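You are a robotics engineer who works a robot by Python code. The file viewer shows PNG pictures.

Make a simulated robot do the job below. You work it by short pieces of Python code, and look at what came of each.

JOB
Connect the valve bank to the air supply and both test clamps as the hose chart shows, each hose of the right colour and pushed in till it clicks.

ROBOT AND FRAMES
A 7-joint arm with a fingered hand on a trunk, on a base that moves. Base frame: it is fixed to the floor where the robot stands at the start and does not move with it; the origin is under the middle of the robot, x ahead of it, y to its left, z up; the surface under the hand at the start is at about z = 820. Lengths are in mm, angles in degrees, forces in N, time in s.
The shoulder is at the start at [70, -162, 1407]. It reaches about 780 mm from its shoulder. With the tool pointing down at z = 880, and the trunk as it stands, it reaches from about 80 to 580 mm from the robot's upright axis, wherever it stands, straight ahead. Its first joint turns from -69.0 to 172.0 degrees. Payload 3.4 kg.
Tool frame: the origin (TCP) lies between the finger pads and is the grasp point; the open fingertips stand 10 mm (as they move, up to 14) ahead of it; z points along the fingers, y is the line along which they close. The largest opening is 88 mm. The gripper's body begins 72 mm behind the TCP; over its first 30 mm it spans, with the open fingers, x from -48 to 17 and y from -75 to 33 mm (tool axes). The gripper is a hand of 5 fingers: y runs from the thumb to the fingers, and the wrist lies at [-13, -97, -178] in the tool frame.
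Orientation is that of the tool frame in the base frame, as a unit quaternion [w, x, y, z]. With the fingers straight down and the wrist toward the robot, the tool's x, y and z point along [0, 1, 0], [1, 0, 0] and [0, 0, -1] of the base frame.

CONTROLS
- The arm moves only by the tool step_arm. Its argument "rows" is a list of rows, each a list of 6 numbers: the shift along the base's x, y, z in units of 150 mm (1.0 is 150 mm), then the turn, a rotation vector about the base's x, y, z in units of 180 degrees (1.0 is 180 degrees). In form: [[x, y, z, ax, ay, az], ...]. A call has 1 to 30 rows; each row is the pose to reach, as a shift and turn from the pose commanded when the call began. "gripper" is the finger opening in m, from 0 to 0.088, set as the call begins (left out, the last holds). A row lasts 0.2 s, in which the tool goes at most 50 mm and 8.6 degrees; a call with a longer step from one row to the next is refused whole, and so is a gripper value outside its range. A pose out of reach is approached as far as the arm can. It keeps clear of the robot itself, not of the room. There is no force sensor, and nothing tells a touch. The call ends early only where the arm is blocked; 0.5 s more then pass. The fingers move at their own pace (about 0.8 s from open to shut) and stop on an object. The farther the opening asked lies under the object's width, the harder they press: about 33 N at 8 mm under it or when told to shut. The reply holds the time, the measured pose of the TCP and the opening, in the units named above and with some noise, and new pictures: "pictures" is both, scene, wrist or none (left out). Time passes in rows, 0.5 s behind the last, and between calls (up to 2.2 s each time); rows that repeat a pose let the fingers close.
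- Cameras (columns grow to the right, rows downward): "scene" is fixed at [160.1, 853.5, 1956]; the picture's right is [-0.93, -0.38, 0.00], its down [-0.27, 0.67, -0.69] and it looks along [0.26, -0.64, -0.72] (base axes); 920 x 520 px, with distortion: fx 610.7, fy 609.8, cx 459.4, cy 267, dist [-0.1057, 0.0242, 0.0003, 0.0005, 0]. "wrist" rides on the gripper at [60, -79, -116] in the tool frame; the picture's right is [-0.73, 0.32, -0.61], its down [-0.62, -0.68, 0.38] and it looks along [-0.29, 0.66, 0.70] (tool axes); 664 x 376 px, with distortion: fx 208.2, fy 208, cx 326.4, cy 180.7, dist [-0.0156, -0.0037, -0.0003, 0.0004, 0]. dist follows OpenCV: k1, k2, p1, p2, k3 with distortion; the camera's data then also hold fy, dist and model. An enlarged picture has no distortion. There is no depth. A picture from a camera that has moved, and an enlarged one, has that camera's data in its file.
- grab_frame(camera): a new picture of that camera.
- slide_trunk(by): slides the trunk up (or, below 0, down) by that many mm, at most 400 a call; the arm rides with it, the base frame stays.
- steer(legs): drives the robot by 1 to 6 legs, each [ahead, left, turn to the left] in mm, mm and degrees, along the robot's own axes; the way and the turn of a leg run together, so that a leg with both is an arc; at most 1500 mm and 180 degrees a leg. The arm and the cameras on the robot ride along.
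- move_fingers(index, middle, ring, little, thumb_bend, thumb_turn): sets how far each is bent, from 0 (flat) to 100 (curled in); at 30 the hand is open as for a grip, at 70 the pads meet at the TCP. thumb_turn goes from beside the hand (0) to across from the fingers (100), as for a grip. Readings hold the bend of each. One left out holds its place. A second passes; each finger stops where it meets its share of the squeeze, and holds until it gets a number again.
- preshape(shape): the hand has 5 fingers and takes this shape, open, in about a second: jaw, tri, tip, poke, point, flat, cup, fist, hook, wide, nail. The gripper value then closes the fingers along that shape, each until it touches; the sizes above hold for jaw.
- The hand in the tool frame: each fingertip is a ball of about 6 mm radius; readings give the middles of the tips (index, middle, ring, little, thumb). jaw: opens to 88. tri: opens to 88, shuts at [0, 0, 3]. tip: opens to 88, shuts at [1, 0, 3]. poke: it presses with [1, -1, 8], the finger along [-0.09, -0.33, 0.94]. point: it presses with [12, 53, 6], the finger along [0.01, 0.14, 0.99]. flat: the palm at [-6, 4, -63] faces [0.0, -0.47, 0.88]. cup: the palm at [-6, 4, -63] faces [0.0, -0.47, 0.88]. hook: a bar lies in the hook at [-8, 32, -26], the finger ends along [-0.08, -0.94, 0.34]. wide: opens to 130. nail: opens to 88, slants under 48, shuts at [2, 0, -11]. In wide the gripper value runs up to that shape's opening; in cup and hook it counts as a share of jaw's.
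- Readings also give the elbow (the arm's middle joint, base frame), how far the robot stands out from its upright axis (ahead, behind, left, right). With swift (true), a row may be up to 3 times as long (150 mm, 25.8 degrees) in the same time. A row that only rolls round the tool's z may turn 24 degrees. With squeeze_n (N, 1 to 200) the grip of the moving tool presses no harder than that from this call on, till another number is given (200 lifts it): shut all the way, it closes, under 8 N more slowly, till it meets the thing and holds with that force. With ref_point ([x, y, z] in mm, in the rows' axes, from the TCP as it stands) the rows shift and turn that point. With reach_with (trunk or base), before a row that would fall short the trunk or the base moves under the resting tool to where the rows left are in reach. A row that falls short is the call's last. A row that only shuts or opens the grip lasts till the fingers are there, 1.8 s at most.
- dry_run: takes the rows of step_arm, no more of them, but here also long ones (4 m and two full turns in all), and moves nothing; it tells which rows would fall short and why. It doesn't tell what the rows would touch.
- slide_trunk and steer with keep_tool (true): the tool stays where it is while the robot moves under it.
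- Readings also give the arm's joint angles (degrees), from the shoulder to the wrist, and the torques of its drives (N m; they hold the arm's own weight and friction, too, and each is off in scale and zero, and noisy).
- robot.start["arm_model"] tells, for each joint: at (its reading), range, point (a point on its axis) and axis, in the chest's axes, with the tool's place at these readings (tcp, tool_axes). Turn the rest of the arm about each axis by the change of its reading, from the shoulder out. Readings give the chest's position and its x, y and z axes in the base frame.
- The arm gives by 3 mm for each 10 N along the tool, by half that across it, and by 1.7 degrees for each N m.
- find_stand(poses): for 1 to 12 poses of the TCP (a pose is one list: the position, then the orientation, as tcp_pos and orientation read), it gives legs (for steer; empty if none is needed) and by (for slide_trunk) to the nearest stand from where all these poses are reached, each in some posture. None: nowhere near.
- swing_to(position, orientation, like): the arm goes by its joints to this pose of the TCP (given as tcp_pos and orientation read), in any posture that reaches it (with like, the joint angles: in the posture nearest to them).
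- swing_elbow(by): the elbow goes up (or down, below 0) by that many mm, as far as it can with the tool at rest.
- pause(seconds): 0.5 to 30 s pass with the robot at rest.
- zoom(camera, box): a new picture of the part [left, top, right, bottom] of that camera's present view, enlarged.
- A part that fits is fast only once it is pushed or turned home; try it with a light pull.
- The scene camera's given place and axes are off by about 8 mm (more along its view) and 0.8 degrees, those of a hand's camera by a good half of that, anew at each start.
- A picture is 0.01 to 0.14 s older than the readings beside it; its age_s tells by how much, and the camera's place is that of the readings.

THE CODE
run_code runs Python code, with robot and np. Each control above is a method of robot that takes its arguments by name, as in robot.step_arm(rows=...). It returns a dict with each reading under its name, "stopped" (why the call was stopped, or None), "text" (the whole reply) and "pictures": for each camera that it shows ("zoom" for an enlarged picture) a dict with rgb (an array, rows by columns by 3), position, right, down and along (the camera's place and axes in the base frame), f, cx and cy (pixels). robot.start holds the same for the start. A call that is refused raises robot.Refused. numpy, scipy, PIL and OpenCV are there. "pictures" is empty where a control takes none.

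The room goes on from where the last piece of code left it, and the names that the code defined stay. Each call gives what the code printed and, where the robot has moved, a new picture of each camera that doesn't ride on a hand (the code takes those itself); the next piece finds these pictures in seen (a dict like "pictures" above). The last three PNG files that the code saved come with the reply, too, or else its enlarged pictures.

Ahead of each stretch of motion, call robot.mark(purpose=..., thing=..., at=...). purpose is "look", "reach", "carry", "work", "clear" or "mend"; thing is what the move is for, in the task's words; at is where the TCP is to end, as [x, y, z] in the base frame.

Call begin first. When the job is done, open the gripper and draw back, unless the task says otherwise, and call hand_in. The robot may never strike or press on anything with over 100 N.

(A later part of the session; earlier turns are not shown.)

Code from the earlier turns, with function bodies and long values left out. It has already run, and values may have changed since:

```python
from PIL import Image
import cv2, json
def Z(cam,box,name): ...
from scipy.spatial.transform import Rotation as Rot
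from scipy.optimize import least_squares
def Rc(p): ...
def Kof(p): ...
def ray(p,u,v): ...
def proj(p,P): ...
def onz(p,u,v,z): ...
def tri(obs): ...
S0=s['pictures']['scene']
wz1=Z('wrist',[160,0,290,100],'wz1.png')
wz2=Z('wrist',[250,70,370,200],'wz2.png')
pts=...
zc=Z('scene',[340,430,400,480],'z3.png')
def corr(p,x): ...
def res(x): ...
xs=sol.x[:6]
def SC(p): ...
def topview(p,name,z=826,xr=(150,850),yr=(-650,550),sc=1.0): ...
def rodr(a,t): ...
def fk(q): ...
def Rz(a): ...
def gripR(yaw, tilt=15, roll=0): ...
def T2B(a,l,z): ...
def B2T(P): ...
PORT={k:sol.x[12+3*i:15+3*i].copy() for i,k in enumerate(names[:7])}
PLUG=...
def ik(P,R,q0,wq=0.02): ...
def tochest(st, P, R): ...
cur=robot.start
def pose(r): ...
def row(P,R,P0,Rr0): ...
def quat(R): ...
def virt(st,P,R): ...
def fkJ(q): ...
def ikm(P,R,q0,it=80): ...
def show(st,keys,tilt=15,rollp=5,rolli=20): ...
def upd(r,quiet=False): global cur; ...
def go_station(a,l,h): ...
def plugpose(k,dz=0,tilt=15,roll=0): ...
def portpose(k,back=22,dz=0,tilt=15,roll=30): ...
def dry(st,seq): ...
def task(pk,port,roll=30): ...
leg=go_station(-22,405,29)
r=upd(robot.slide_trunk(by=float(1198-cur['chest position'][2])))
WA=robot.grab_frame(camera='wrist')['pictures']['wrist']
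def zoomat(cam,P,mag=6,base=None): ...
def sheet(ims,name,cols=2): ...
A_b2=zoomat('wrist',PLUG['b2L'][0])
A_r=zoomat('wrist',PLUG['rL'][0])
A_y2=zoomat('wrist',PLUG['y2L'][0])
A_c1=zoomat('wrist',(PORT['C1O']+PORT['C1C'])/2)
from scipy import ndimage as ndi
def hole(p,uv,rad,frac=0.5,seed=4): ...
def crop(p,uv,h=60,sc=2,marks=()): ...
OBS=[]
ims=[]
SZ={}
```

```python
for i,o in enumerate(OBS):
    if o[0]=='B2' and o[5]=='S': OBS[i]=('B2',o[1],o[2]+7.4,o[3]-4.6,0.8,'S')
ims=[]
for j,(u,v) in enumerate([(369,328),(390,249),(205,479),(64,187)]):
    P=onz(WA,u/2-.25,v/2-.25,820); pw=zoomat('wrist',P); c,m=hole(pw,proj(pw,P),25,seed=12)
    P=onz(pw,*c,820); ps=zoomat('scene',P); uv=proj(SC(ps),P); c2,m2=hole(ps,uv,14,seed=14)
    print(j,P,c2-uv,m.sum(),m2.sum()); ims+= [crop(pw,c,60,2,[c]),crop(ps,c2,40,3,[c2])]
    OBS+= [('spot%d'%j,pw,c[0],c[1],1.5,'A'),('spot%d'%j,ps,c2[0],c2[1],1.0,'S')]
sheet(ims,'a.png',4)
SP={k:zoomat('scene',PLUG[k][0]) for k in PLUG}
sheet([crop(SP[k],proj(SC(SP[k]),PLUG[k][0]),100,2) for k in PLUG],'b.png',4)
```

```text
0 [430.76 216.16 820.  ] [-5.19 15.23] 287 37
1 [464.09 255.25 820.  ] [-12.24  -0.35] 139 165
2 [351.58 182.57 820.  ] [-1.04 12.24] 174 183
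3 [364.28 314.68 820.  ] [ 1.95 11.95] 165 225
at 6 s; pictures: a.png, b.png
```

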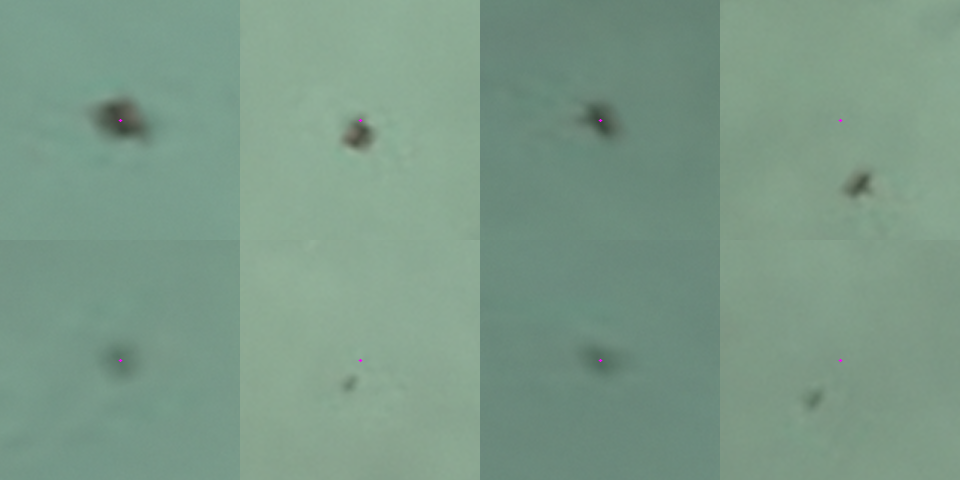

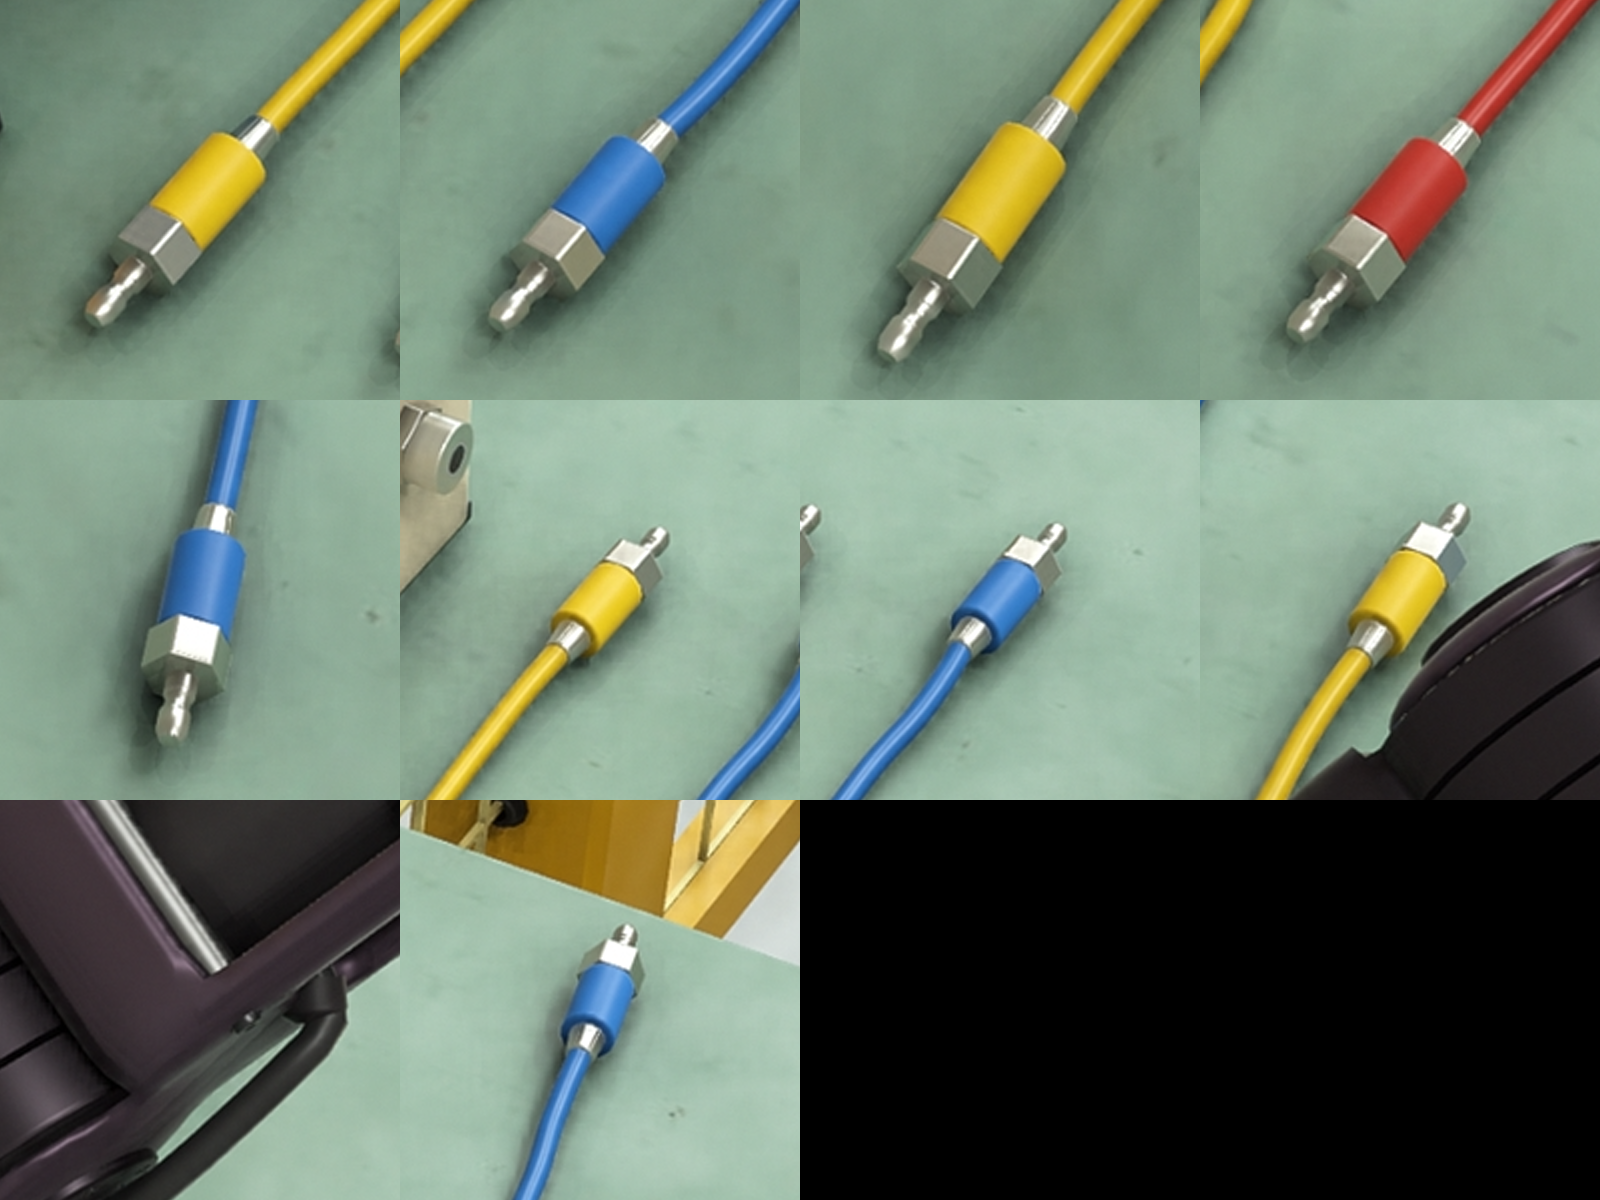

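```python
fix={'spot0':(-1,4.7),'spot1':(6,21.3),'spot2':(-3.7,7.7),'spot3':(-9,13)}
OBS=[(o[0],o[1],o[2]+fix[o[0]][0],o[3]+fix[o[0]][1],o[4],o[5]) if o[0] in fix and o[5]=='S' else o for o in OBS]
for k in ['redtip','y2tip','y1tip','b1tip','b2tip','redsl','y2sl','y1sl','b1sl','b2sl']:
    (p,u,v),(p2,u2,v2)=pts[k]; OBS+=[(k,p,u,v,2.5,'S'),(k,p2,u2,v2,1.5,'0')]
XS=np.zeros(6);XW=np.zeros(6);XSTOP={};PTS={}
def wcorr(p,xw,xst=None):
    R=Rc(p);q=dict(p);C=np.array(p['position'])+R@xw[:3];R2=R@Rot.from_rotvec(np.radians(xw[3:])).as_matrix()
    if xst is not None:
        C=C+xst[:3];R2=Rot.from_rotvec(np.radians(xst[3:])).as_matrix()@R2
    q['position']=C;q['right'],q['down'],q['along']=R2.T;return q
def pj(p,P):
    if p.get('dist') is not None: return proj(p,P)
    Q=(np.asarray(P)-p['position'])@Rc(p); return np.stack([Q[...,0]/Q[...,2]*p['f']+p['cx'],Q[...,1]/Q[...,2]*p['f']+p['cy']],-1)
TOOLOBS=[]  # (pic, world point by readings, u, v, sigma)
def bundle(verbose=True):
    global XS,XW,xs,ZT
    nm=sorted({o[0] for o in OBS});stops=sorted({o[5] for o in OBS}-{'S'})
    for k in nm:
        if k not in PTS: PTS[k]=tri([(o[1],o[2],o[3]) for o in OBS if o[0]==k])[0]
    x0=np.r_[XS,XW,820,np.concatenate([XSTOP.get(k,np.zeros(6)) for k in stops]),np.concatenate([PTS[k] for k in nm])]
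    ns=len(stops);ni={k:i for i,k in enumerate(nm)};si={k:i for i,k in enumerate(stops)}
    def res(x,ret=False):
        st=x[13:13+6*ns].reshape(-1,6);X=x[13+6*ns:].reshape(-1,3);r=[]
        Rs=Rot.from_rotvec(np.radians(x[3:6])).as_matrix();Rw=Rot.from_rotvec(np.radians(x[9:12])).as_matrix();Rst=Rot.from_rotvec(np.radians(st[:,3:])).as_matrix()
        for k,p,u,v,sg,sid in OBS:
            R=Rc(p)
            if sid=='S': C=p['position']+x[:3];R=Rs@R
            else: C=p['position']+R@x[6:9]+st[si[sid],:3];R=Rst[si[sid]]@R@Rw
            Q=(X[ni[k]]-C)@R
            r+=[(Q[0]/Q[2]*p['f']+p['cx']-u)/sg,(Q[1]/Q[2]*p['f']+p['cy']-v)/sg]
        if ret: return np.array(r).reshape(-1,2)
        for p,P,u,v,sg in TOOLOBS: r+=list((pj(wcorr(p,x[6:12]),P)-[u,v])/sg)
        r+=list(x[:3]/7)+list(x[3:6]/0.6)+list(x[6:9]/4)+list(x[9:12]/0.4)+list((st/[.4,.4,.4,.12,.12,.12]).ravel())
        for k in nm:
            if k.startswith('spot'): r.append((X[ni[k],2]-x[12])/0.1)
            elif k.endswith('sl') or k.endswith('tip'): r.append((X[ni[k],2]-x[12]-9)/1.5)
        B=X[[ni[k] for k in('P','A1','B1','A2','B2')]]
        r+=list((B[:,2]-B[:,2].mean())/0.1)+list((np.diff(B,2,axis=0)/0.1).ravel())
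        r+=[(X[ni['C1O'],2]-X[ni['C1C'],2])/0.1,(X[ni['C2O'],2]-X[ni['C2C'],2])/0.1,(X[ni['AIR'],2]-873)/30]
        return np.array(r)
    so=least_squares(res,x0,x_scale='jac',loss='soft_l1',f_scale=2.0);x=so.x
    XS=x[:6];xs=XS;XW=x[6:12];ZT=x[12]
    for k in stops: XSTOP[k]=x[13+6*si[k]:19+6*si[k]]
    for k in nm: PTS[k]=x[13+6*ns+3*ni[k]:16+6*ns+3*ni[k]].copy()
    cov=np.linalg.pinv(so.jac.T@so.jac);sd=np.sqrt(np.diag(cov))
    for k in PORT: PORT[k]=PTS[k]
    if verbose:
        print('cost',so.cost,'XS',XS,'XW',XW,'sd',sd[6:12],'table',ZT,sd[12])
        for k in PORT: print(k,B2T(PORT[k]),sd[13+6*ns+3*ni[k]:16+6*ns+3*ni[k]])
        rr=res(x,True)
        print('big',[(o[0],o[5],e.round(1)) for o,e in zip(OBS,rr) if np.abs(e).max()>2])
PTS['AIR']=PORT['AIR'].copy()
bundle()
def WC(p,sid=None): return wcorr(p,XW,XSTOP.get(sid))
P,R=pose(cur);tips=P+np.array(cur['fingertips'])@R.T
ims=[]
for i in (0,4):
    p=zoomat('wrist',tips[i]);ims.append(crop(p,pj(p,tips[i]),120,1.5,[pj(WC(p),tips[i])]))
    p=zoomat('scene',tips[i]);ims.append(crop(p,pj(SC(p),tips[i]),60,3,[pj(SC(p),tips[i])]))
sheet(ims,'a.png',4)
```

```text
cost 4.744614504094632 XS [  2.69 -10.51  -4.79   0.07  -0.41   0.3 ] XW [ 0.21 -3.74 -0.04 -0.07 -0.39  0.41] sd [3.56 3.98 3.82 0.24 0.2  0.19] table 823.6809058043362 4.3750874519915985
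P [673.32  75.62 878.96] [4.94 4.84 4.35]
A1 [672.65  30.58 878.96] [4.94 4.84 4.35]
B1 [671.99 -14.45 878.96] [4.95 4.85 4.35]
A2 [671.32 -59.48 878.97] [4.96 4.86 4.35]
B2 [ 670.66 -104.52  878.97] [4.99 4.88 4.35]
C2O [ 668.15 -266.3   879.08] [5.16 4.98 4.4 ]
C2C [ 667.27 -322.36  879.08] [5.22 5.04 4.4 ]
C1O [677.89 394.43 879.35] [4.98 4.79 4.41]
C1C [677.02 338.13 879.35] [4.93 4.74 4.41]
AIR [678.95 202.17 873.  ] [15.77 21.29 30.  ]
big []
at 6 s; pictures: a.png
```

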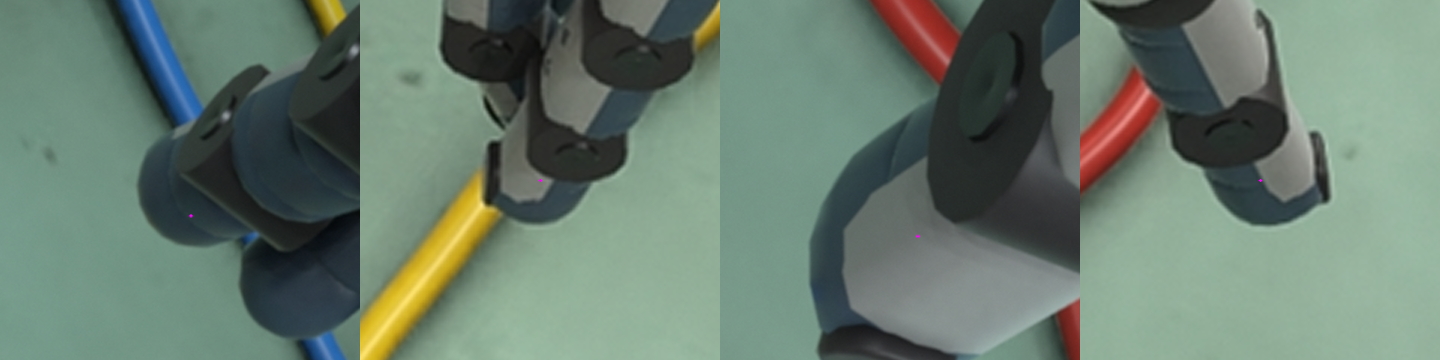

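```python
def drawball(im,p,P,rad=6,col=(255,0,255)):
    d=P-p['position'];d/=np.linalg.norm(d);a=np.cross(d,[0,0,1.]);a/=np.linalg.norm(a);b=np.cross(d,a)
    t=np.linspace(0,2*np.pi,40)[:,None]
    for q in pj(p,P+rad*(np.cos(t)*a+np.sin(t)*b)): cv2.circle(im,(int(q[0]*8),int(q[1]*8)),6,col,-1,cv2.LINE_AA,3)
ims=[];TZ={}
for i in (0,1,2,4):
    p=zoomat('wrist',tips[i]);TZ[i]=p;im=p['rgb'].copy();im=np.clip((im/255.)**0.7*255,0,255).astype(np.uint8);drawball(im,p,tips[i]);ims.append(im);print(pj(p,tips[i]))
sheet(ims,'a.png',2)
```

```text
[331.61 188.01]
[331.61 188.35]
[331.3  187.78]
[333.74 186.16]
at 6 s; pictures: a.png
```

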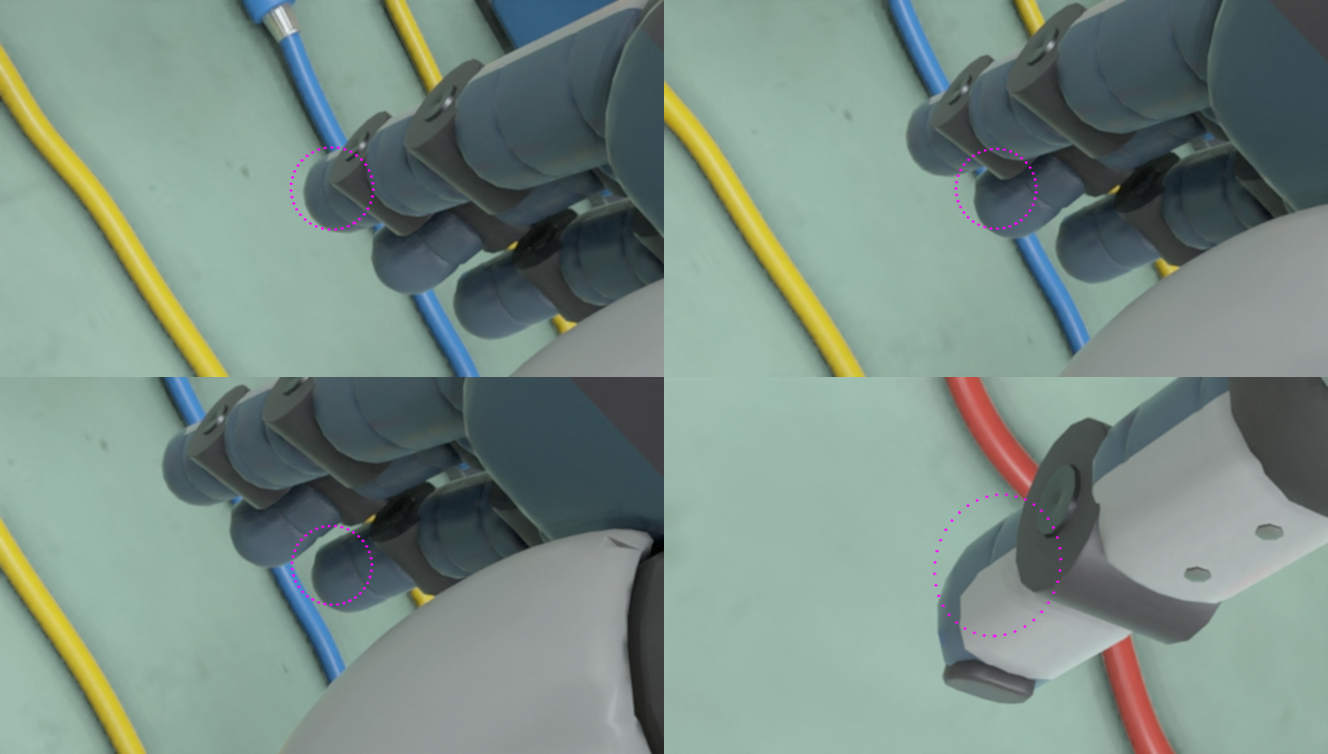

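```python
for i,(u,v,sg) in {0:(345,193,5),1:(349,199,5),2:(350,197,5),4:(338,222,8)}.items(): TOOLOBS.append((TZ[i],tips[i],u,v,sg))
for i in (0,4):
    p=zoomat('scene',tips[i]); uv=pj(SC(p),tips[i])+([0,-0.7] if i==0 else [0.6,-1.3]); nm='tipA%d'%i
    OBS.append((nm+'_',p,uv[0],uv[1],2.0,'S')); PTS[nm+'_']=tips[i].copy()
    # known place: two virtual views by the readings
    for d in ([1,0,0],[0,1,0]):
        d=np.array(d,float);vp=dict(position=tips[i]-d*1000,along=d,down=np.array([0,0,-1.]),right=np.cross([0,0,-1.],d),f=1000.,cx=0.,cy=0.)
        OBS.append((nm+'_',vp,0.,0.,0.7,'K'))
import inspect
def bundle(verbose=True):
    global XS,XW,xs,ZT
    nm=sorted({o[0] for o in OBS});stops=sorted({o[5] for o in OBS}-{'S','K'})
    for k in nm:
        if k not in PTS: PTS[k]=tri([(o[1],o[2],o[3]) for o in OBS if o[0]==k])[0]
    x0=np.r_[XS,XW,820,np.concatenate([XSTOP.get(k,np.zeros(6)) for k in stops]),np.concatenate([PTS[k] for k in nm])]
    ns=len(stops);ni={k:i for i,k in enumerate(nm)};si={k:i for i,k in enumerate(stops)}
    Rg=np.array([Rc(o[1]) for o in OBS]);Cg=np.array([o[1]['position'] for o in OBS],float);K=np.array([[o[1]['f'],o[1]['cx'],o[1]['cy']] for o in OBS]);UV=np.array([o[2:5] for o in OBS],float)
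    pi=np.array([ni[o[0]] for o in OBS]);isS=np.array([o[5]=='S' for o in OBS]);isW=np.array([o[5] in si for o in OBS]);sw=np.array([si[o[5]] for o in OBS if o[5] in si])
    def res(x,ret=False):
        st=x[13:13+6*ns].reshape(-1,6);X=x[13+6*ns:].reshape(-1,3)
        Rs=Rot.from_rotvec(np.radians(x[3:6])).as_matrix();Rw=Rot.from_rotvec(np.radians(x[9:12])).as_matrix();Rst=Rot.from_rotvec(np.radians(st[:,3:])).as_matrix()
        R=Rg.copy();C=Cg.copy();C[isS]+=x[:3];R[isS]=Rs@Rg[isS]
        C[isW]+=Rg[isW]@x[6:9]+st[sw,:3];R[isW]=Rst[sw]@Rg[isW]@Rw
        Q=np.einsum('ni,nij->nj',X[pi]-C,R);e=(Q[:,:2]/Q[:,2:]*K[:,:1]+K[:,1:]-UV[:,:2])/UV[:,2:]
        if ret: return e
        r=list(e.ravel())
        for p,P,u,v,sg in TOOLOBS: r+=list((pj(wcorr(p,x[6:12]),P)-[u,v])/sg)
        r+=list(x[:3]/7)+list(x[3:6]/0.6)+list(x[6:9]/4)+list(x[9:12]/0.4)+list((st/[.4,.4,.4,.12,.12,.12]).ravel())
        for k in nm:
            if k.startswith('spot'): r.append((X[ni[k],2]-x[12])/0.1)
            elif k.endswith('sl') or k.endswith('tip'): r.append((X[ni[k],2]-x[12]-9)/1.5)
        B=X[[ni[k] for k in('P','A1','B1','A2','B2')]]
        r+=list((B[:,2]-B[:,2].mean())/0.1)+list((np.diff(B,2,axis=0)/0.1).ravel())
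        r+=[(X[ni['C1O'],2]-X[ni['C1C'],2])/0.1,(X[ni['C2O'],2]-X[ni['C2C'],2])/0.1,(X[ni['AIR'],2]-X[ni['C1C'],2])/3]
        return np.array(r)
    so=least_squares(res,x0,x_scale='jac',loss='soft_l1',f_scale=2.0);x=so.x
    XS=x[:6];xs=XS;XW=x[6:12];ZT=x[12]
    for k in stops: XSTOP[k]=x[13+6*si[k]:19+6*si[k]]
    for k in nm: PTS[k]=x[13+6*ns+3*ni[k]:16+6*ns+3*ni[k]].copy()
    cov=np.linalg.pinv(so.jac.T@so.jac);sd=np.sqrt(np.diag(cov))
    for k in PORT: PORT[k]=PTS[k]
    if verbose:
        print('cost',round(so.cost,1),'XS',XS,'XW',XW,'sd',sd[6:12],'table',round(ZT,2),round(sd[12],2))
        for k in PORT: print(k,B2T(PORT[k]),sd[13+6*ns+3*ni[k]:16+6*ns+3*ni[k]])
        rr=res(x,True)
        print('big',[(o[0],o[5],e.round(1)) for o,e in zip(OBS,rr) if np.abs(e).max()>2])
bundle()
print([ (pj(WC(p),P)-[u,v]).round(1) for p,P,u,v,sg in TOOLOBS])
d=PORT['P']-PORT['B2'];print('bank normal',np.degrees(np.arctan2(d[1],d[0]))-90);d=PORT['C1O']-PORT['C1C'];print(np.degrees(np.arctan2(d[1],d[0]))-90);d=PORT['C2O']-PORT['C2C'];print(np.degrees(np.arctan2(d[1],d[0]))-90)
```

```text
cost 6.8 XS [  4.75 -11.95  -7.22   0.08  -0.35   0.28] XW [-0.42 -1.54  3.24 -0.06 -0.42  0.41] sd [0.66 0.8  1.06 0.21 0.18 0.16] table 820.2 1.38
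P [674.43  74.17 875.51] [1.47 1.47 1.55]
A1 [673.75  29.11 875.51] [1.45 1.45 1.54]
B1 [673.07 -15.94 875.51] [1.45 1.45 1.54]
A2 [672.39 -61.   875.51] [1.47 1.46 1.54]
B2 [ 671.71 -106.06  875.51] [1.51 1.48 1.53]
C2O [ 669.19 -267.93  875.54] [1.81 1.53 1.53]
C2C [ 668.28 -324.01  875.54] [1.91 1.61 1.53]
C1O [679.22 392.99 875.76] [1.83 1.32 1.54]
C1C [678.32 336.67 875.76] [1.74 1.22 1.54]
AIR [676.45 204.5  875.76] [2.17 2.39 3.37]
big []
[array([-0.5,  3.2]), array([-3. , -2.2]), array([-2.6, -0.6]), array([ 8.7, -1.9])]
bank normal -9.062724592481686
-9.106626979873411
-9.12507639947205
at 6 s; pictures: 157_zoom.png, 158_zoom.png
```

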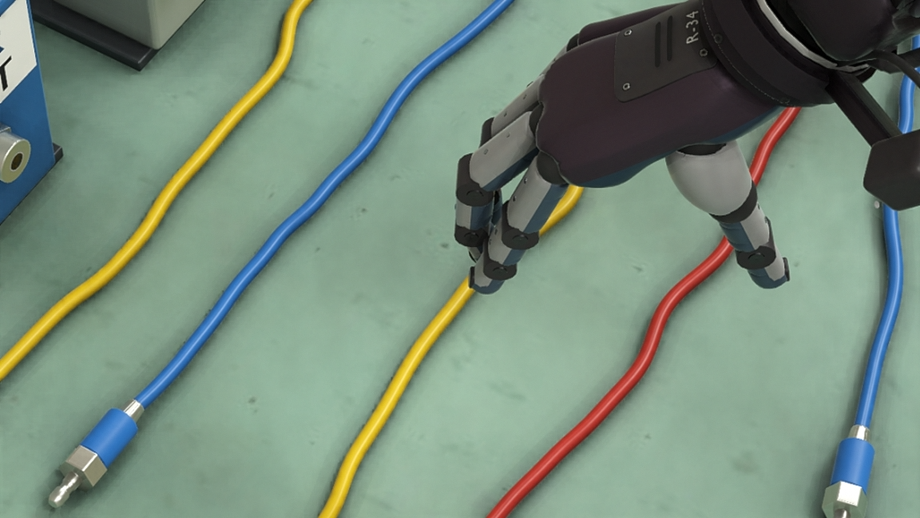

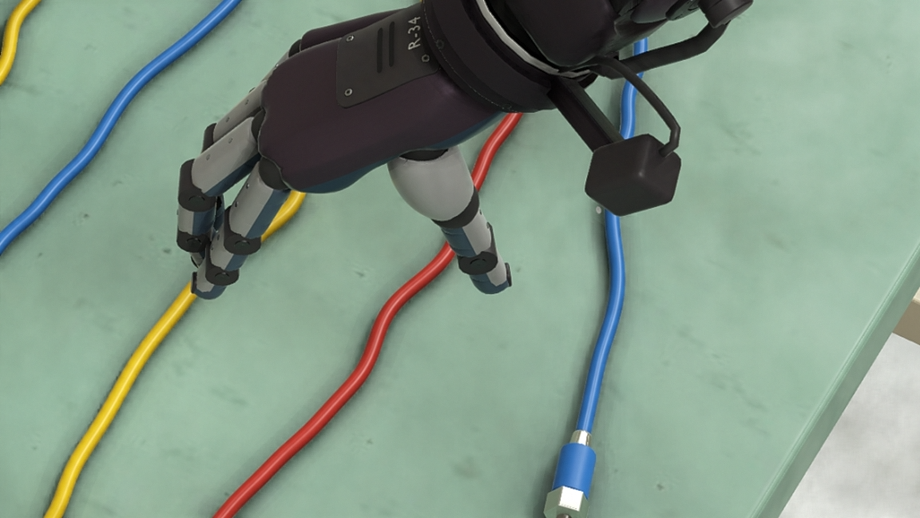

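```python
NY=-9.1; RT=Rz(NY)
DIM=dict(Rs=8.0,Ls=21.,Rh=9.6,Lh=10.,Ln=16.,Rn=3.6,Lf=8.,Rf=4.)
def axis_of(yaw,pit): 
    y,p=np.radians([yaw,pit]); return np.array([np.cos(y)*np.cos(p),np.sin(y)*np.cos(p),np.sin(p)])
def frame_of(yaw,pit):
    a=axis_of(yaw,pit);b=np.cross([0,0,1.],a);b/=np.linalg.norm(b);return a,b,np.cross(a,b)
def hexv(x,D,k,sv):
    a,b,c=frame_of(x[3],x[4]);t=np.radians(x[5]+60*k);return x[:3]+a*sv+D['Rh']*(np.cos(t)*b+np.sin(t)*c)
def raydist(p,uv,O,a):
    o,r=ray(p,*uv);n=np.cross(r,a);return abs((o-O)@n)/np.linalg.norm(n)
p=WC(A_b2,'A')
def f(z):
    D=dict(DIM);D.update(Rs=z[5],Rh=z[6],Lh=z[7]);x=np.array([z[0],z[1],820.2+z[6]*0.866,z[2],z[3],z[4]]);a=axis_of(x[3],x[4]);r=[]
    for k,uvf,uvr in [(0,(231,199),(279,239)),(1,(260,181),(305,226)),(2,(314,124),(361,167)),(3,(343,82),(390,122))]:
        r+=list(pj(p,hexv(x,D,k,D['Lh']))-uvf)+list(pj(p,hexv(x,D,k,0))-uvr)
    for uv in [(294,233),(405,328),(389,134),(490,221)]: r.append((raydist(p,uv,x[:3],a)-D['Rs'])*6)
    r.append(z[3]*3)
    return r
so=least_squares(f,[360,100,101,0,0,8,9.6,10]);print(so.x,so.fun.round(1))
z=so.x;O=np.array([z[0],z[1],820.2+z[6]*.866]);a=axis_of(z[2],z[3])
def along(p,uv,O,a):
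    o,r=ray(p,*uv);t=np.linalg.lstsq(np.c_[a,-r],o-O,rcond=None)[0];return round(t[0],1),round(raydist(p,uv,O,a),1)
for uv in [(408,329),(491,223),(479,339),(516,290),(194,92),(222,57),(208,72),(238,58),(212,112),(267,85),(238,128),(292,99),(247,145),(262,159),(305,113)]: print(uv,along(p,uv,O,a))
Image.fromarray(A_b2['rgb']).resize((1328,754),Image.BICUBIC).save('a.png')
```

```text
[362.89  96.94  99.28   0.26 -10.17   6.75   7.89   8.47] [ 0.6 -0.8  1.6 -0.4 -4.3  2.2  0.6 -1.3  0.4 -0.6  1.3 -2.8  1.5  1.7 -0.2  0.8 -1.5 -0.2  0.9  0.8  0.8]
(408, 329) (np.float64(-21.0), np.float64(6.6))
(491, 223) (np.float64(-20.9), np.float64(6.8))
(479, 339) (np.float64(-29.9), np.float64(3.0))
(516, 290) (np.float64(-29.9), np.float64(3.2))
(194, 92) (np.float64(22.0), np.float64(2.4))
(222, 57) (np.float64(22.8), np.float64(1.9))
(208, 72) (np.float64(22.7), np.float64(0.1))
(238, 58) (np.float64(21.2), np.float64(2.8))
(212, 112) (np.float64(18.5), np.float64(2.8))
(267, 85) (np.float64(15.9), np.float64(2.6))
(238, 128) (np.float64(14.5), np.float64(2.3))
(292, 99) (np.float64(12.1), np.float64(3.2))
(247, 145) (np.float64(12.1), np.float64(3.0))
(262, 159) (np.float64(9.3), np.float64(3.1))
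(305, 113) (np.float64(9.5), np.float64(3.0))
at 6 s; pictures: a.png
```

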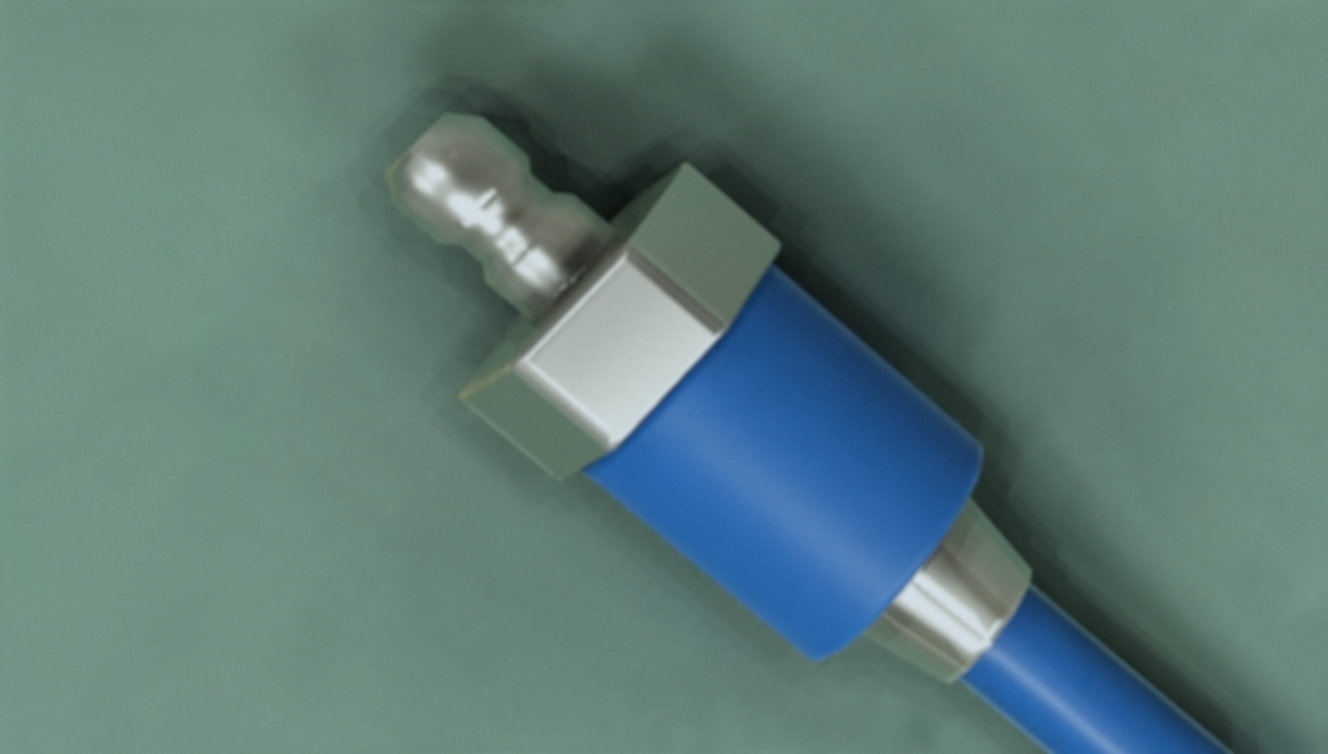

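```python
from scipy.spatial.transform import Slerp
from scipy.interpolate import PchipInterpolator
DIM=dict(Rs=6.75,Ls=21.,Rh=7.9,Lh=8.5,Ln=14.2,Rn=3.0,Lf=9.,Rf=3.1)
def mkrows(wps,vmax=40,wmax=7.5,ease=True,start=None):
    P0,Rr0=start if start is not None else pose(cur)
    Ps=np.array([P0]+[np.array(w[0],float) for w in wps]);Rs=[Rr0]+[w[1] for w in wps]
    rv=[np.zeros(3)]
    seg=[max(np.linalg.norm(Ps[i+1]-Ps[i])/(wps[i][2] if len(wps[i])>2 else vmax),np.degrees(Rot.from_matrix(Rs[i+1]@Rs[i].T).magnitude())/wmax,0.3) for i in range(len(wps))]
    T=np.r_[0,np.cumsum(seg)];sp=PchipInterpolator(T,Ps);sl=Slerp(T,Rot.from_matrix(Rs))
    n=max(1,int(np.ceil(T[-1]*(1.1 if ease else 1))))
    while True:
        u=np.arange(1,n+1)/n
        if ease and n>3:
            k=min(0.25,1.2/n); uu=np.linspace(0,1,400);v=np.minimum(1,np.minimum(uu,1-uu)/k+0.25);c=np.cumsum(v);c=(c-c[0])/(c[-1]-c[0]);u=np.interp(u,uu,c)
        t=np.clip(u*T[-1],0,T[-1]);PP=sp(t);RR=sl(t)
        dp=np.linalg.norm(np.diff(np.r_[[P0],PP],axis=0),axis=1).max()
        allR=Rot.concatenate([Rot.from_matrix(Rr0),RR]);dr=np.degrees((allR[1:]*allR[:-1].inv()).magnitude()).max()
        if dp<49 and dr<8.4: break
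        n+=1
    return [[float(c) for c in row(p,r,P0,Rr0)] for p,r in zip(PP,RR.as_matrix())]
def move(wps,gripper=None,check=True,hold=0,**kw):
    ex={k:kw.pop(k) for k in list(kw) if k in('squeeze_n','reach_with')}
    rows=mkrows(wps,**kw);rows+= [rows[-1]]*hold
    assert len(rows)<=30,len(rows)
    if check:
        d=robot.dry_run(rows=rows)['text'].split('\n')[0]
        if 'every row' not in d: print('NOT MOVED:',d); return None
    if gripper is not None: ex['gripper']=gripper
    r=upd(robot.step_arm(rows=rows,**ex));P,R=pose(r)
    print('  rows',len(rows),'err',B2T(P-wps[-1][0]),np.degrees(Rot.from_matrix(R@wps[-1][1].T).as_rotvec()))
    return r
# plug origin = joint of sleeve and hex; from tip and ferrule end in the scene enlargement
def plug_from(p,uvtip,uvfer,z=None):
    z=ZT+7 if z is None else z
    A=onz(p,*uvtip,z);B=onz(p,*uvfer,z);d=A-B;L=np.linalg.norm(d);d/=L
    return (A+B)/2+d*(DIM['Ls']+DIM['Lf']-DIM['Lh']-DIM['Ln'])/2,np.degrees(np.arctan2(d[1],d[0])),L
print(plug_from(SC(zc),(325,371),(477,157)))
print(plug_from(WC(A_y2,'A'),(305,428-377),(404,591-377)))
```

```text
(array([560.66, 404.89, 827.2 ]), np.float64(83.36688194992203), np.float64(51.629120527717895))
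(array([562.34, 407.71, 827.2 ]), np.float64(84.99162764576911), np.float64(49.292662461976875))
at 6 s; pictures: none, as the robot has not moved
```

```python
TILT=12
O=np.array([560.9,405.2,827.2]);yaw=83.6
G=O-axis_of(yaw,0)*10.5
robot.mark(purpose='reach',thing='yellow hose, plug for CLAMP 1 OPEN',at=[float(c) for c in G])
Rg=gripR(yaw,TILT,0)
wps=[(G+[-15,-60,75],Rg),(G+[0,0,38],Rg)]
print(robot.dry_run(rows=mkrows(wps+[(G+[0,0,4],Rg)]))['text'])
```

```text
every row is in reach
fingertips at the last pose, as now bent (base frame): [[609.0, 396.0, 830.0], [609.0, 382.0, 826.0], [607.0, 368.0, 826.0], [604.0, 352.0, 839.0], [511.0, 402.0, 829.0]]
at 6 s; pictures: scene
```

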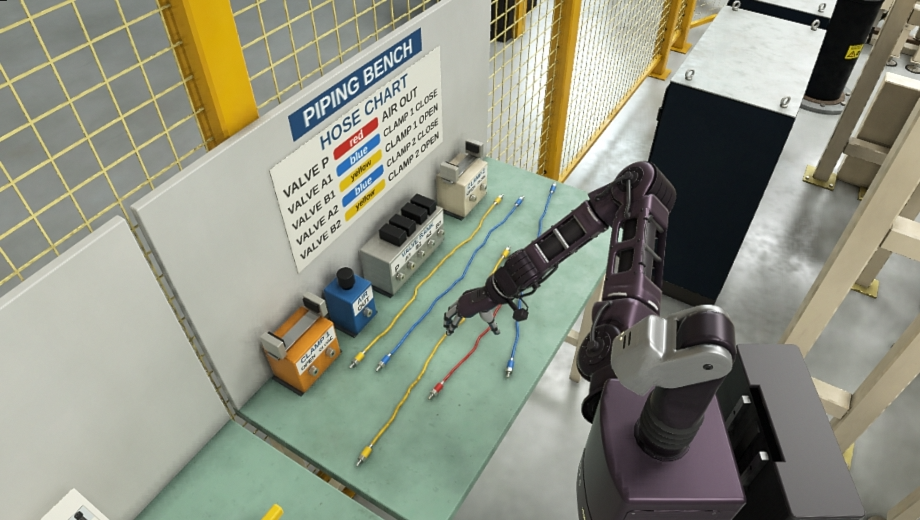

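```python
r=upd(robot.preshape(shape='tri'));print(r['bend'],r['fingertips'])
r=move(wps,gripper=0.028);print(r['bend'],r['fingertips'])
WB=robot.grab_frame(camera='wrist')['pictures']['wrist']
Image.fromarray(WB['rgb']).resize((1328,752),Image.LANCZOS).save('w0.png')
B_y2=zoomat('wrist',O,mag=5,base=WB);Bs=zoomat('scene',G+[0,0,15])
sheet([B_y2,Bs],'a.png',2)
```

```text
t 7.0 stop None tcpT [427.44 170.96 926.6 ] w 86.6 q [  42.  117.  -84.  126. -130.   13. -137.] base [30.4, 401.7, 20.8] chestz 1197.1
[31.0, 30.0, 92.0, 92.0, 30.0, 97.0] [[7.2, 49.2, 1.8], [-6.4, 50.0, 4.0], [-20.5, -5.8, -42.2], [-30.8, -7.8, -46.7], [0.7, -49.7, 0.8]]
t 9.8 stop None tcpT [491.23 478.31 863.7 ] w 28.4 q [  58.   56.  -84.  116. -155.   72.  -77.] base [30.4, 401.7, 20.8] chestz 1195.6
  rows 9 err [ 0.98 -0.01 -1.5 ] [-0.06 -0.21 -0.14]
[57.0, 57.0, 95.0, 96.0, 56.0, 100.0] [[8.2, 19.9, 3.1], [-7.3, 20.5, 2.5], [-21.1, -6.9, -45.7], [-31.0, -7.2, -51.9], [0.7, -21.2, 2.0]]
at 10 s; pictures: scene, w0.png, a.png
```

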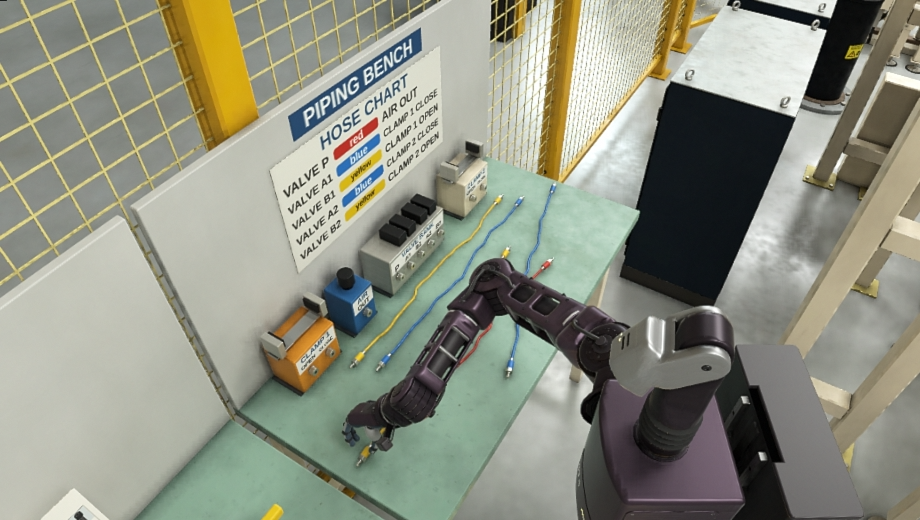

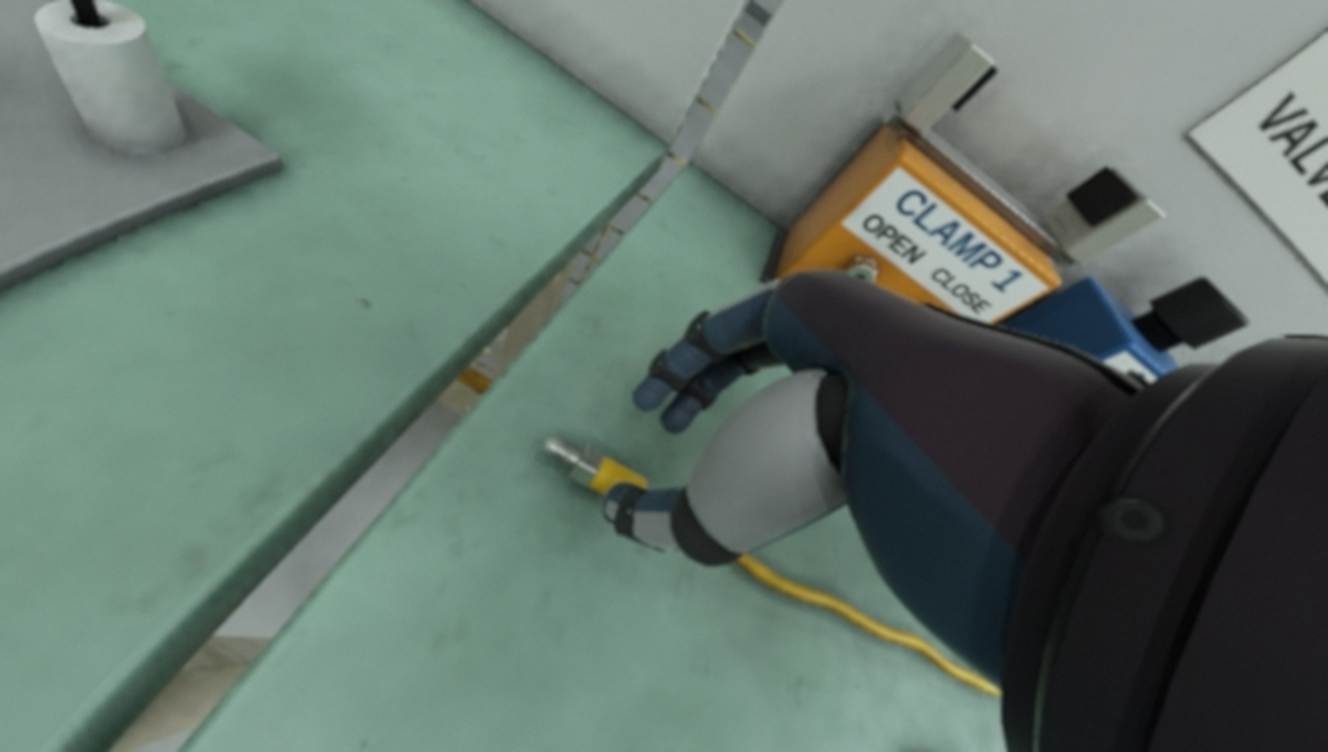

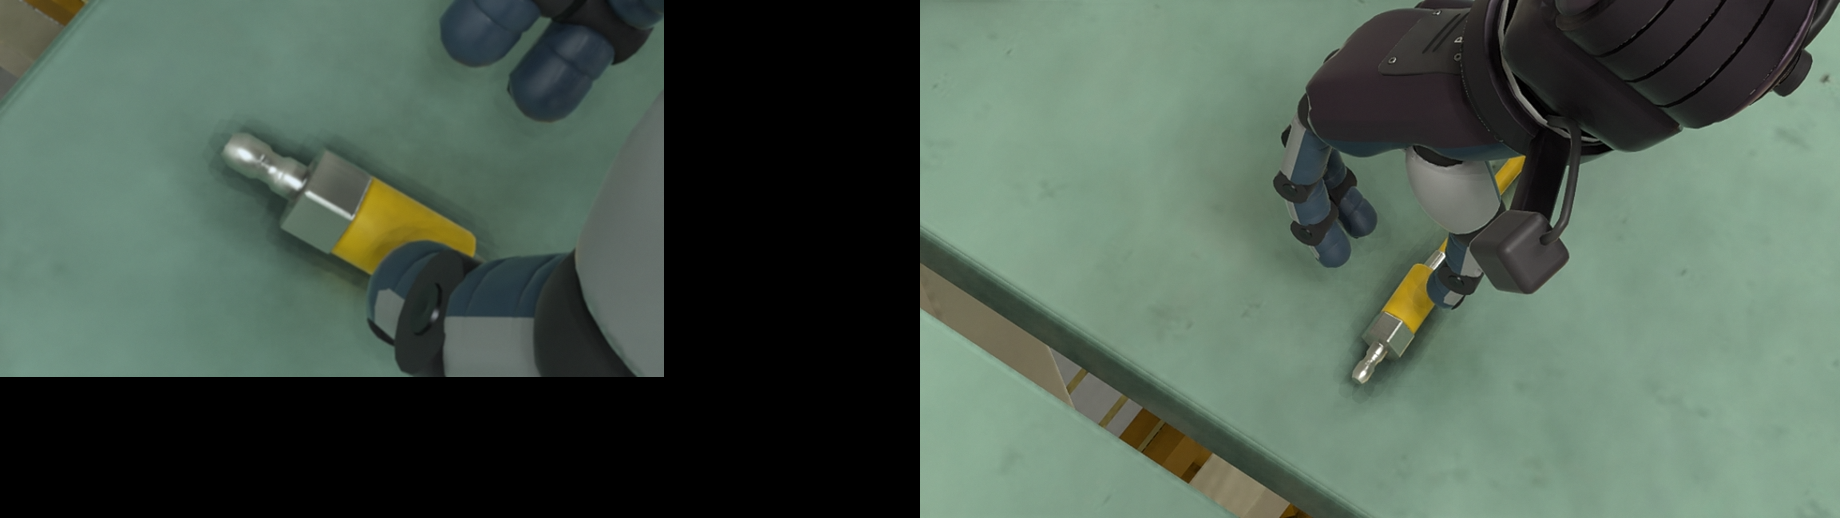

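```python
NIP=[(0.6,3.0),(1.8,3.0),(3.0,3.0),(6.0,2.35),(8.8,2.9),(10.0,2.9),(11.2,2.9)]
def plug_pts(x,C,D=None,sel=None):
    # returns local descriptors (s,r,phi) + tangent kind, chosen for camera C
    D=D or DIM;a,b,c=frame_of(x[3],x[4]);v=C-x[:3];sc=v@a;rho=np.hypot(v@b,v@c);ph=np.arctan2(v@c,v@b);L=[]
    for sg in(1,-1):
        for sv in np.linspace(-D['Ls']+2,-1.5,10): L.append(('sl',sv/D['Ls'],sg))
        for sv,r in NIP:
            if sc<D['Lh'] and sv<(D['Lh']-sc)/rho*7.5+0.5: continue
            L.append(('nip',(sv,r),sg))
    vis=[rho*np.cos(np.radians(x[5]+60*k+30)-ph)>D['Rh']*.866+0.12*rho for k in range(6)]
    for k in range(6):
        if vis[k]:
            for t in(.2,.4,.6,.8): L+=[('hf',k,t),('hr',k,t)]
        if vis[k] or vis[k-1]:
            for t in(.2,.4,.6,.8): L.append(('hl',k,t))
    for t in(-50,-25,0,25,50): L.append(('tip',np.radians(t)+(np.pi if sc>D['Lh']+D['Ln'] else 0),0))
    for t in(-70,-55,-40,40,55,70): L.append(('rear',np.radians(t),0))
    return L
def plug_eval(x,C,L,D=None):
    D=D or DIM;a,b,c=frame_of(x[3],x[4]);v=C-x[:3];rho=np.hypot(v@b,v@c);ph=np.arctan2(v@c,v@b)
    e=lambda t:np.cos(t)*b+np.sin(t)*c
    hv=[D['Rh']*e(np.radians(x[5]+60*k)) for k in range(7)];P=[];T=[]
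    for kind,u,w in L:
        if kind=='sl': P.append(a*u*D['Ls']+D['Rs']*e(ph+w*np.arccos(D['Rs']/rho)));T.append(a)
        elif kind=='nip': r=u[1]*D['Rn']/3;P.append(a*(D['Lh']+u[0])+r*e(ph+w*np.arccos(r/rho)));T.append(a)
        elif kind=='hf': P.append(a*D['Lh']+hv[u]*(1-w)+hv[u+1]*w);T.append(hv[u+1]-hv[u])
        elif kind=='hr': P.append(hv[u]*(1-w)+hv[u+1]*w);T.append(hv[u+1]-hv[u])
        elif kind=='hl': P.append(hv[u]+a*D['Lh']*w);T.append(a)
        elif kind=='tip': P.append(a*(D['Lh']+D['Ln'])+1.9*e(ph+u));T.append(e(ph+u+np.pi/2))
        elif kind=='rear': P.append(-a*D['Ls']+(D['Rs']-.3)*e(ph+u));T.append(e(ph+u+np.pi/2))
    return x[:3]+np.array(P),np.array(T)
def labimg(p):
    if '_lab' not in p: p['_lab']=cv2.GaussianBlur(cv2.cvtColor(p['rgb'].astype(np.float32)/255,cv2.COLOR_RGB2Lab)*np.array([1,1.5,1.5],np.float32),(0,0),0.9)
    return p['_lab']
def edges(p,uv,n,w):
    lab=labimg(p);ts=np.arange(-w-1,w+1.01,.5)
    Q=(uv[:,None,:]+ts[None,:,None]*n[:,None,:]).astype(np.float32);tt=np.c_[-n[:,1],n[:,0]][:,None,:].astype(np.float32)
    V=sum(cv2.remap(lab,(Q+k*tt)[...,0],(Q+k*tt)[...,1],cv2.INTER_LINEAR) for k in(-1.5,0,1.5))/3
    g=np.linalg.norm(V[:,4:]-V[:,:-4],axis=2);t2=ts[2:-2]
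    gw=g*np.exp(-.5*(t2/(w*.8))**2);i=np.clip(gw.argmax(1),1,len(t2)-2);ar=np.arange(len(i))
    den=g[ar,i-1]-2*g[ar,i]+g[ar,i+1];off=np.clip(np.where(den<-1e-6,.5*(g[ar,i-1]-g[ar,i+1])/np.minimum(den,-1e-6),0),-1,1)
    H,W=lab.shape[:2];ok=(uv[:,0]>w)&(uv[:,0]<W-w)&(uv[:,1]>w)&(uv[:,1]<H-w)
    return t2[i]+off*.5,g[ar,i]*ok
def occluded(p,P,balls):
    o=np.zeros(len(P),bool);C=p['position'];d=P-C;L=np.linalg.norm(d,axis=1);d=d/L[:,None]
    for B,r in balls:
        t=d@(B-C);o|=(np.linalg.norm(C+d*t[:,None]-B,axis=1)<r)&(t<L+2)
    return o
def handballs(r=None):
    r=r or cur;P,R=pose(r);F=np.array(r['fingertips']);o=[]
    for i,dv in((0,[0,.7,-.7]),(1,[0,.7,-.7]),(4,[0,-.55,-.83])):
        for t in(0,5,10,15,20,27,35): o.append((P+R@(F[i]+t*np.array(dv)),7.3+t*.09))
    return o
def fitplug(views,x0,prior=None,balls=(),wins=(1.6,1.0,.6,.45,.4),dims=(),skip=()):
    x=np.array(x0,float);D=dict(DIM)
    for wmm in wins:
        data=[]
        for p in views:
            C=p['position'];L=[l for l in plug_pts(x,C,D) if l[0] not in skip];P,T=plug_eval(x,C,L,D);uv=pj(p,P);t=pj(p,P+T*.01)-uv;t/=np.linalg.norm(t,axis=1)[:,None];n=np.c_[-t[:,1],t[:,0]]
            ppm=p['f']/((x[:3]-C)@p['along']);w=max(2.5,wmm*ppm);off,g=edges(p,uv,n,w)
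            wt=np.clip(g/12,0,1)*(g>2.5)*~occluded(p,P,balls);data.append((p,L,uv+n*off[:,None],n,wt,ppm))
        def f(z):
            D2=dict(D);D2.update(zip(dims,z[6:]));r=[]
            for p,L,q,n,wt,ppm in data: r.append(((pj(p,plug_eval(z[:6],p['position'],L,D2)[0])-q)*n).sum(1)*wt/max(0.7,wmm*ppm*.2))
            r.append((z[:6]-x0)/[30,30,30,30,30,60])
            if prior is not None: r.append(np.atleast_1d(prior(z)))
            return np.concatenate(r)
        so=least_squares(f,np.r_[x,[D[k] for k in dims]],loss='cauchy',f_scale=1.5,max_nfev=15);x=so.x[:6];D.update(zip(dims,so.x[6:]))
    ims=[]
    for p,L,q,n,wt,ppm in data:
        c=pj(p,x[:3]);h=min(190,34*ppm);sc=250/h;im=crop(p,c,h,sc);im=cv2.resize(im,(500,500))
        for uv,w_ in zip(pj(p,plug_eval(x,p['position'],L,D)[0]),wt):
            u=(uv-c+h)*sc;cv2.circle(im,(int(u[0]*8),int(u[1]*8)),9,(255,0,255) if w_>0 else (0,255,255),-1,cv2.LINE_AA,3)
        ims.append(im)
    sd=np.sqrt(np.diag(np.linalg.pinv(so.jac.T@so.jac)))
    return x,D,so.cost,sd,ims
def fitroll(views,x0,**kw):
    best=None
    for ro in(0,15,30,45):
        x=np.array(x0,float);x[5]=ro;o=fitplug(views,x,**kw)
        if best is None or o[2]<best[2]: best=o
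    return best
onT=lambda z:[(z[2]-ZT-7)/.05,z[4]/.2]
o1=fitroll([WC(B_y2)],[*O,yaw,0,0],prior=onT,balls=handballs());print(o1[0],o1[2])
o2=fitroll([SC(zc)],[*O,yaw,0,0],prior=onT);print(o2[0],o2[2])
o3=fitplug([WC(A_b2,'A')],[362.9,96.9,827.2,99.3,0,-10],prior=onT,dims=('Rs','Ls','Rh','Lh','Ln','Rn'));print(o3[:3])
o4=fitplug([SC(zc)],o2[0],prior=onT,dims=('Rs','Ls','Rh','Lh','Ln','Rn'));print(o4[:3])
o5=fitplug([WC(B_y2)],o1[0],prior=onT,balls=handballs(),dims=('Rs','Rh','Lh','Ln','Rn'));print(o5[:3])
sheet(o1[4]+o2[4]+o3[4],'a.png',3)
```

```text
[559.58 403.69 827.22  83.91   0.13  57.96] 16.734189704451456
[561.   404.24 827.2   83.51  -0.09   7.22] 25.889171226158975
(array([362.91,  96.86, 827.2 ,  99.29,   0.1 ,  -6.17]), {'Rs': np.float64(6.856882729113123), 'Ls': np.float64(20.919727390144413), 'Rh': np.float64(7.988674481845209), 'Lh': np.float64(8.93809185859098), 'Ln': np.float64(13.940689139184673), 'Rn': np.float64(3.043440557337107), 'Lf': 9.0, 'Rf': 3.1}, np.float64(16.351898065795453))
(array([560.98, 404.17, 827.2 ,  83.57,   0.02,   4.12]), {'Rs': np.float64(6.872166667171516), 'Ls': np.float64(20.890109235939274), 'Rh': np.float64(8.226789880881322), 'Lh': np.float64(8.919105454072605), 'Ln': np.float64(14.045243822150148), 'Rn': np.float64(3.0206470554343903), 'Lf': 9.0, 'Rf': 3.1}, np.float64(7.395396228270343))
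(array([559.52, 403.61, 827.2 ,  83.65,   0.04,  63.99]), {'Rs': np.float64(6.860401016880279), 'Ls': 21.0, 'Rh': np.float64(8.186516399963745), 'Lh': np.float64(8.98985798623584), 'Ln': np.float64(13.88307705156627), 'Rn': np.float64(3.051117986930472), 'Lf': 9.0, 'Rf': 3.1}, np.float64(3.3694594011448213))
at 10 s; pictures: a.png
```

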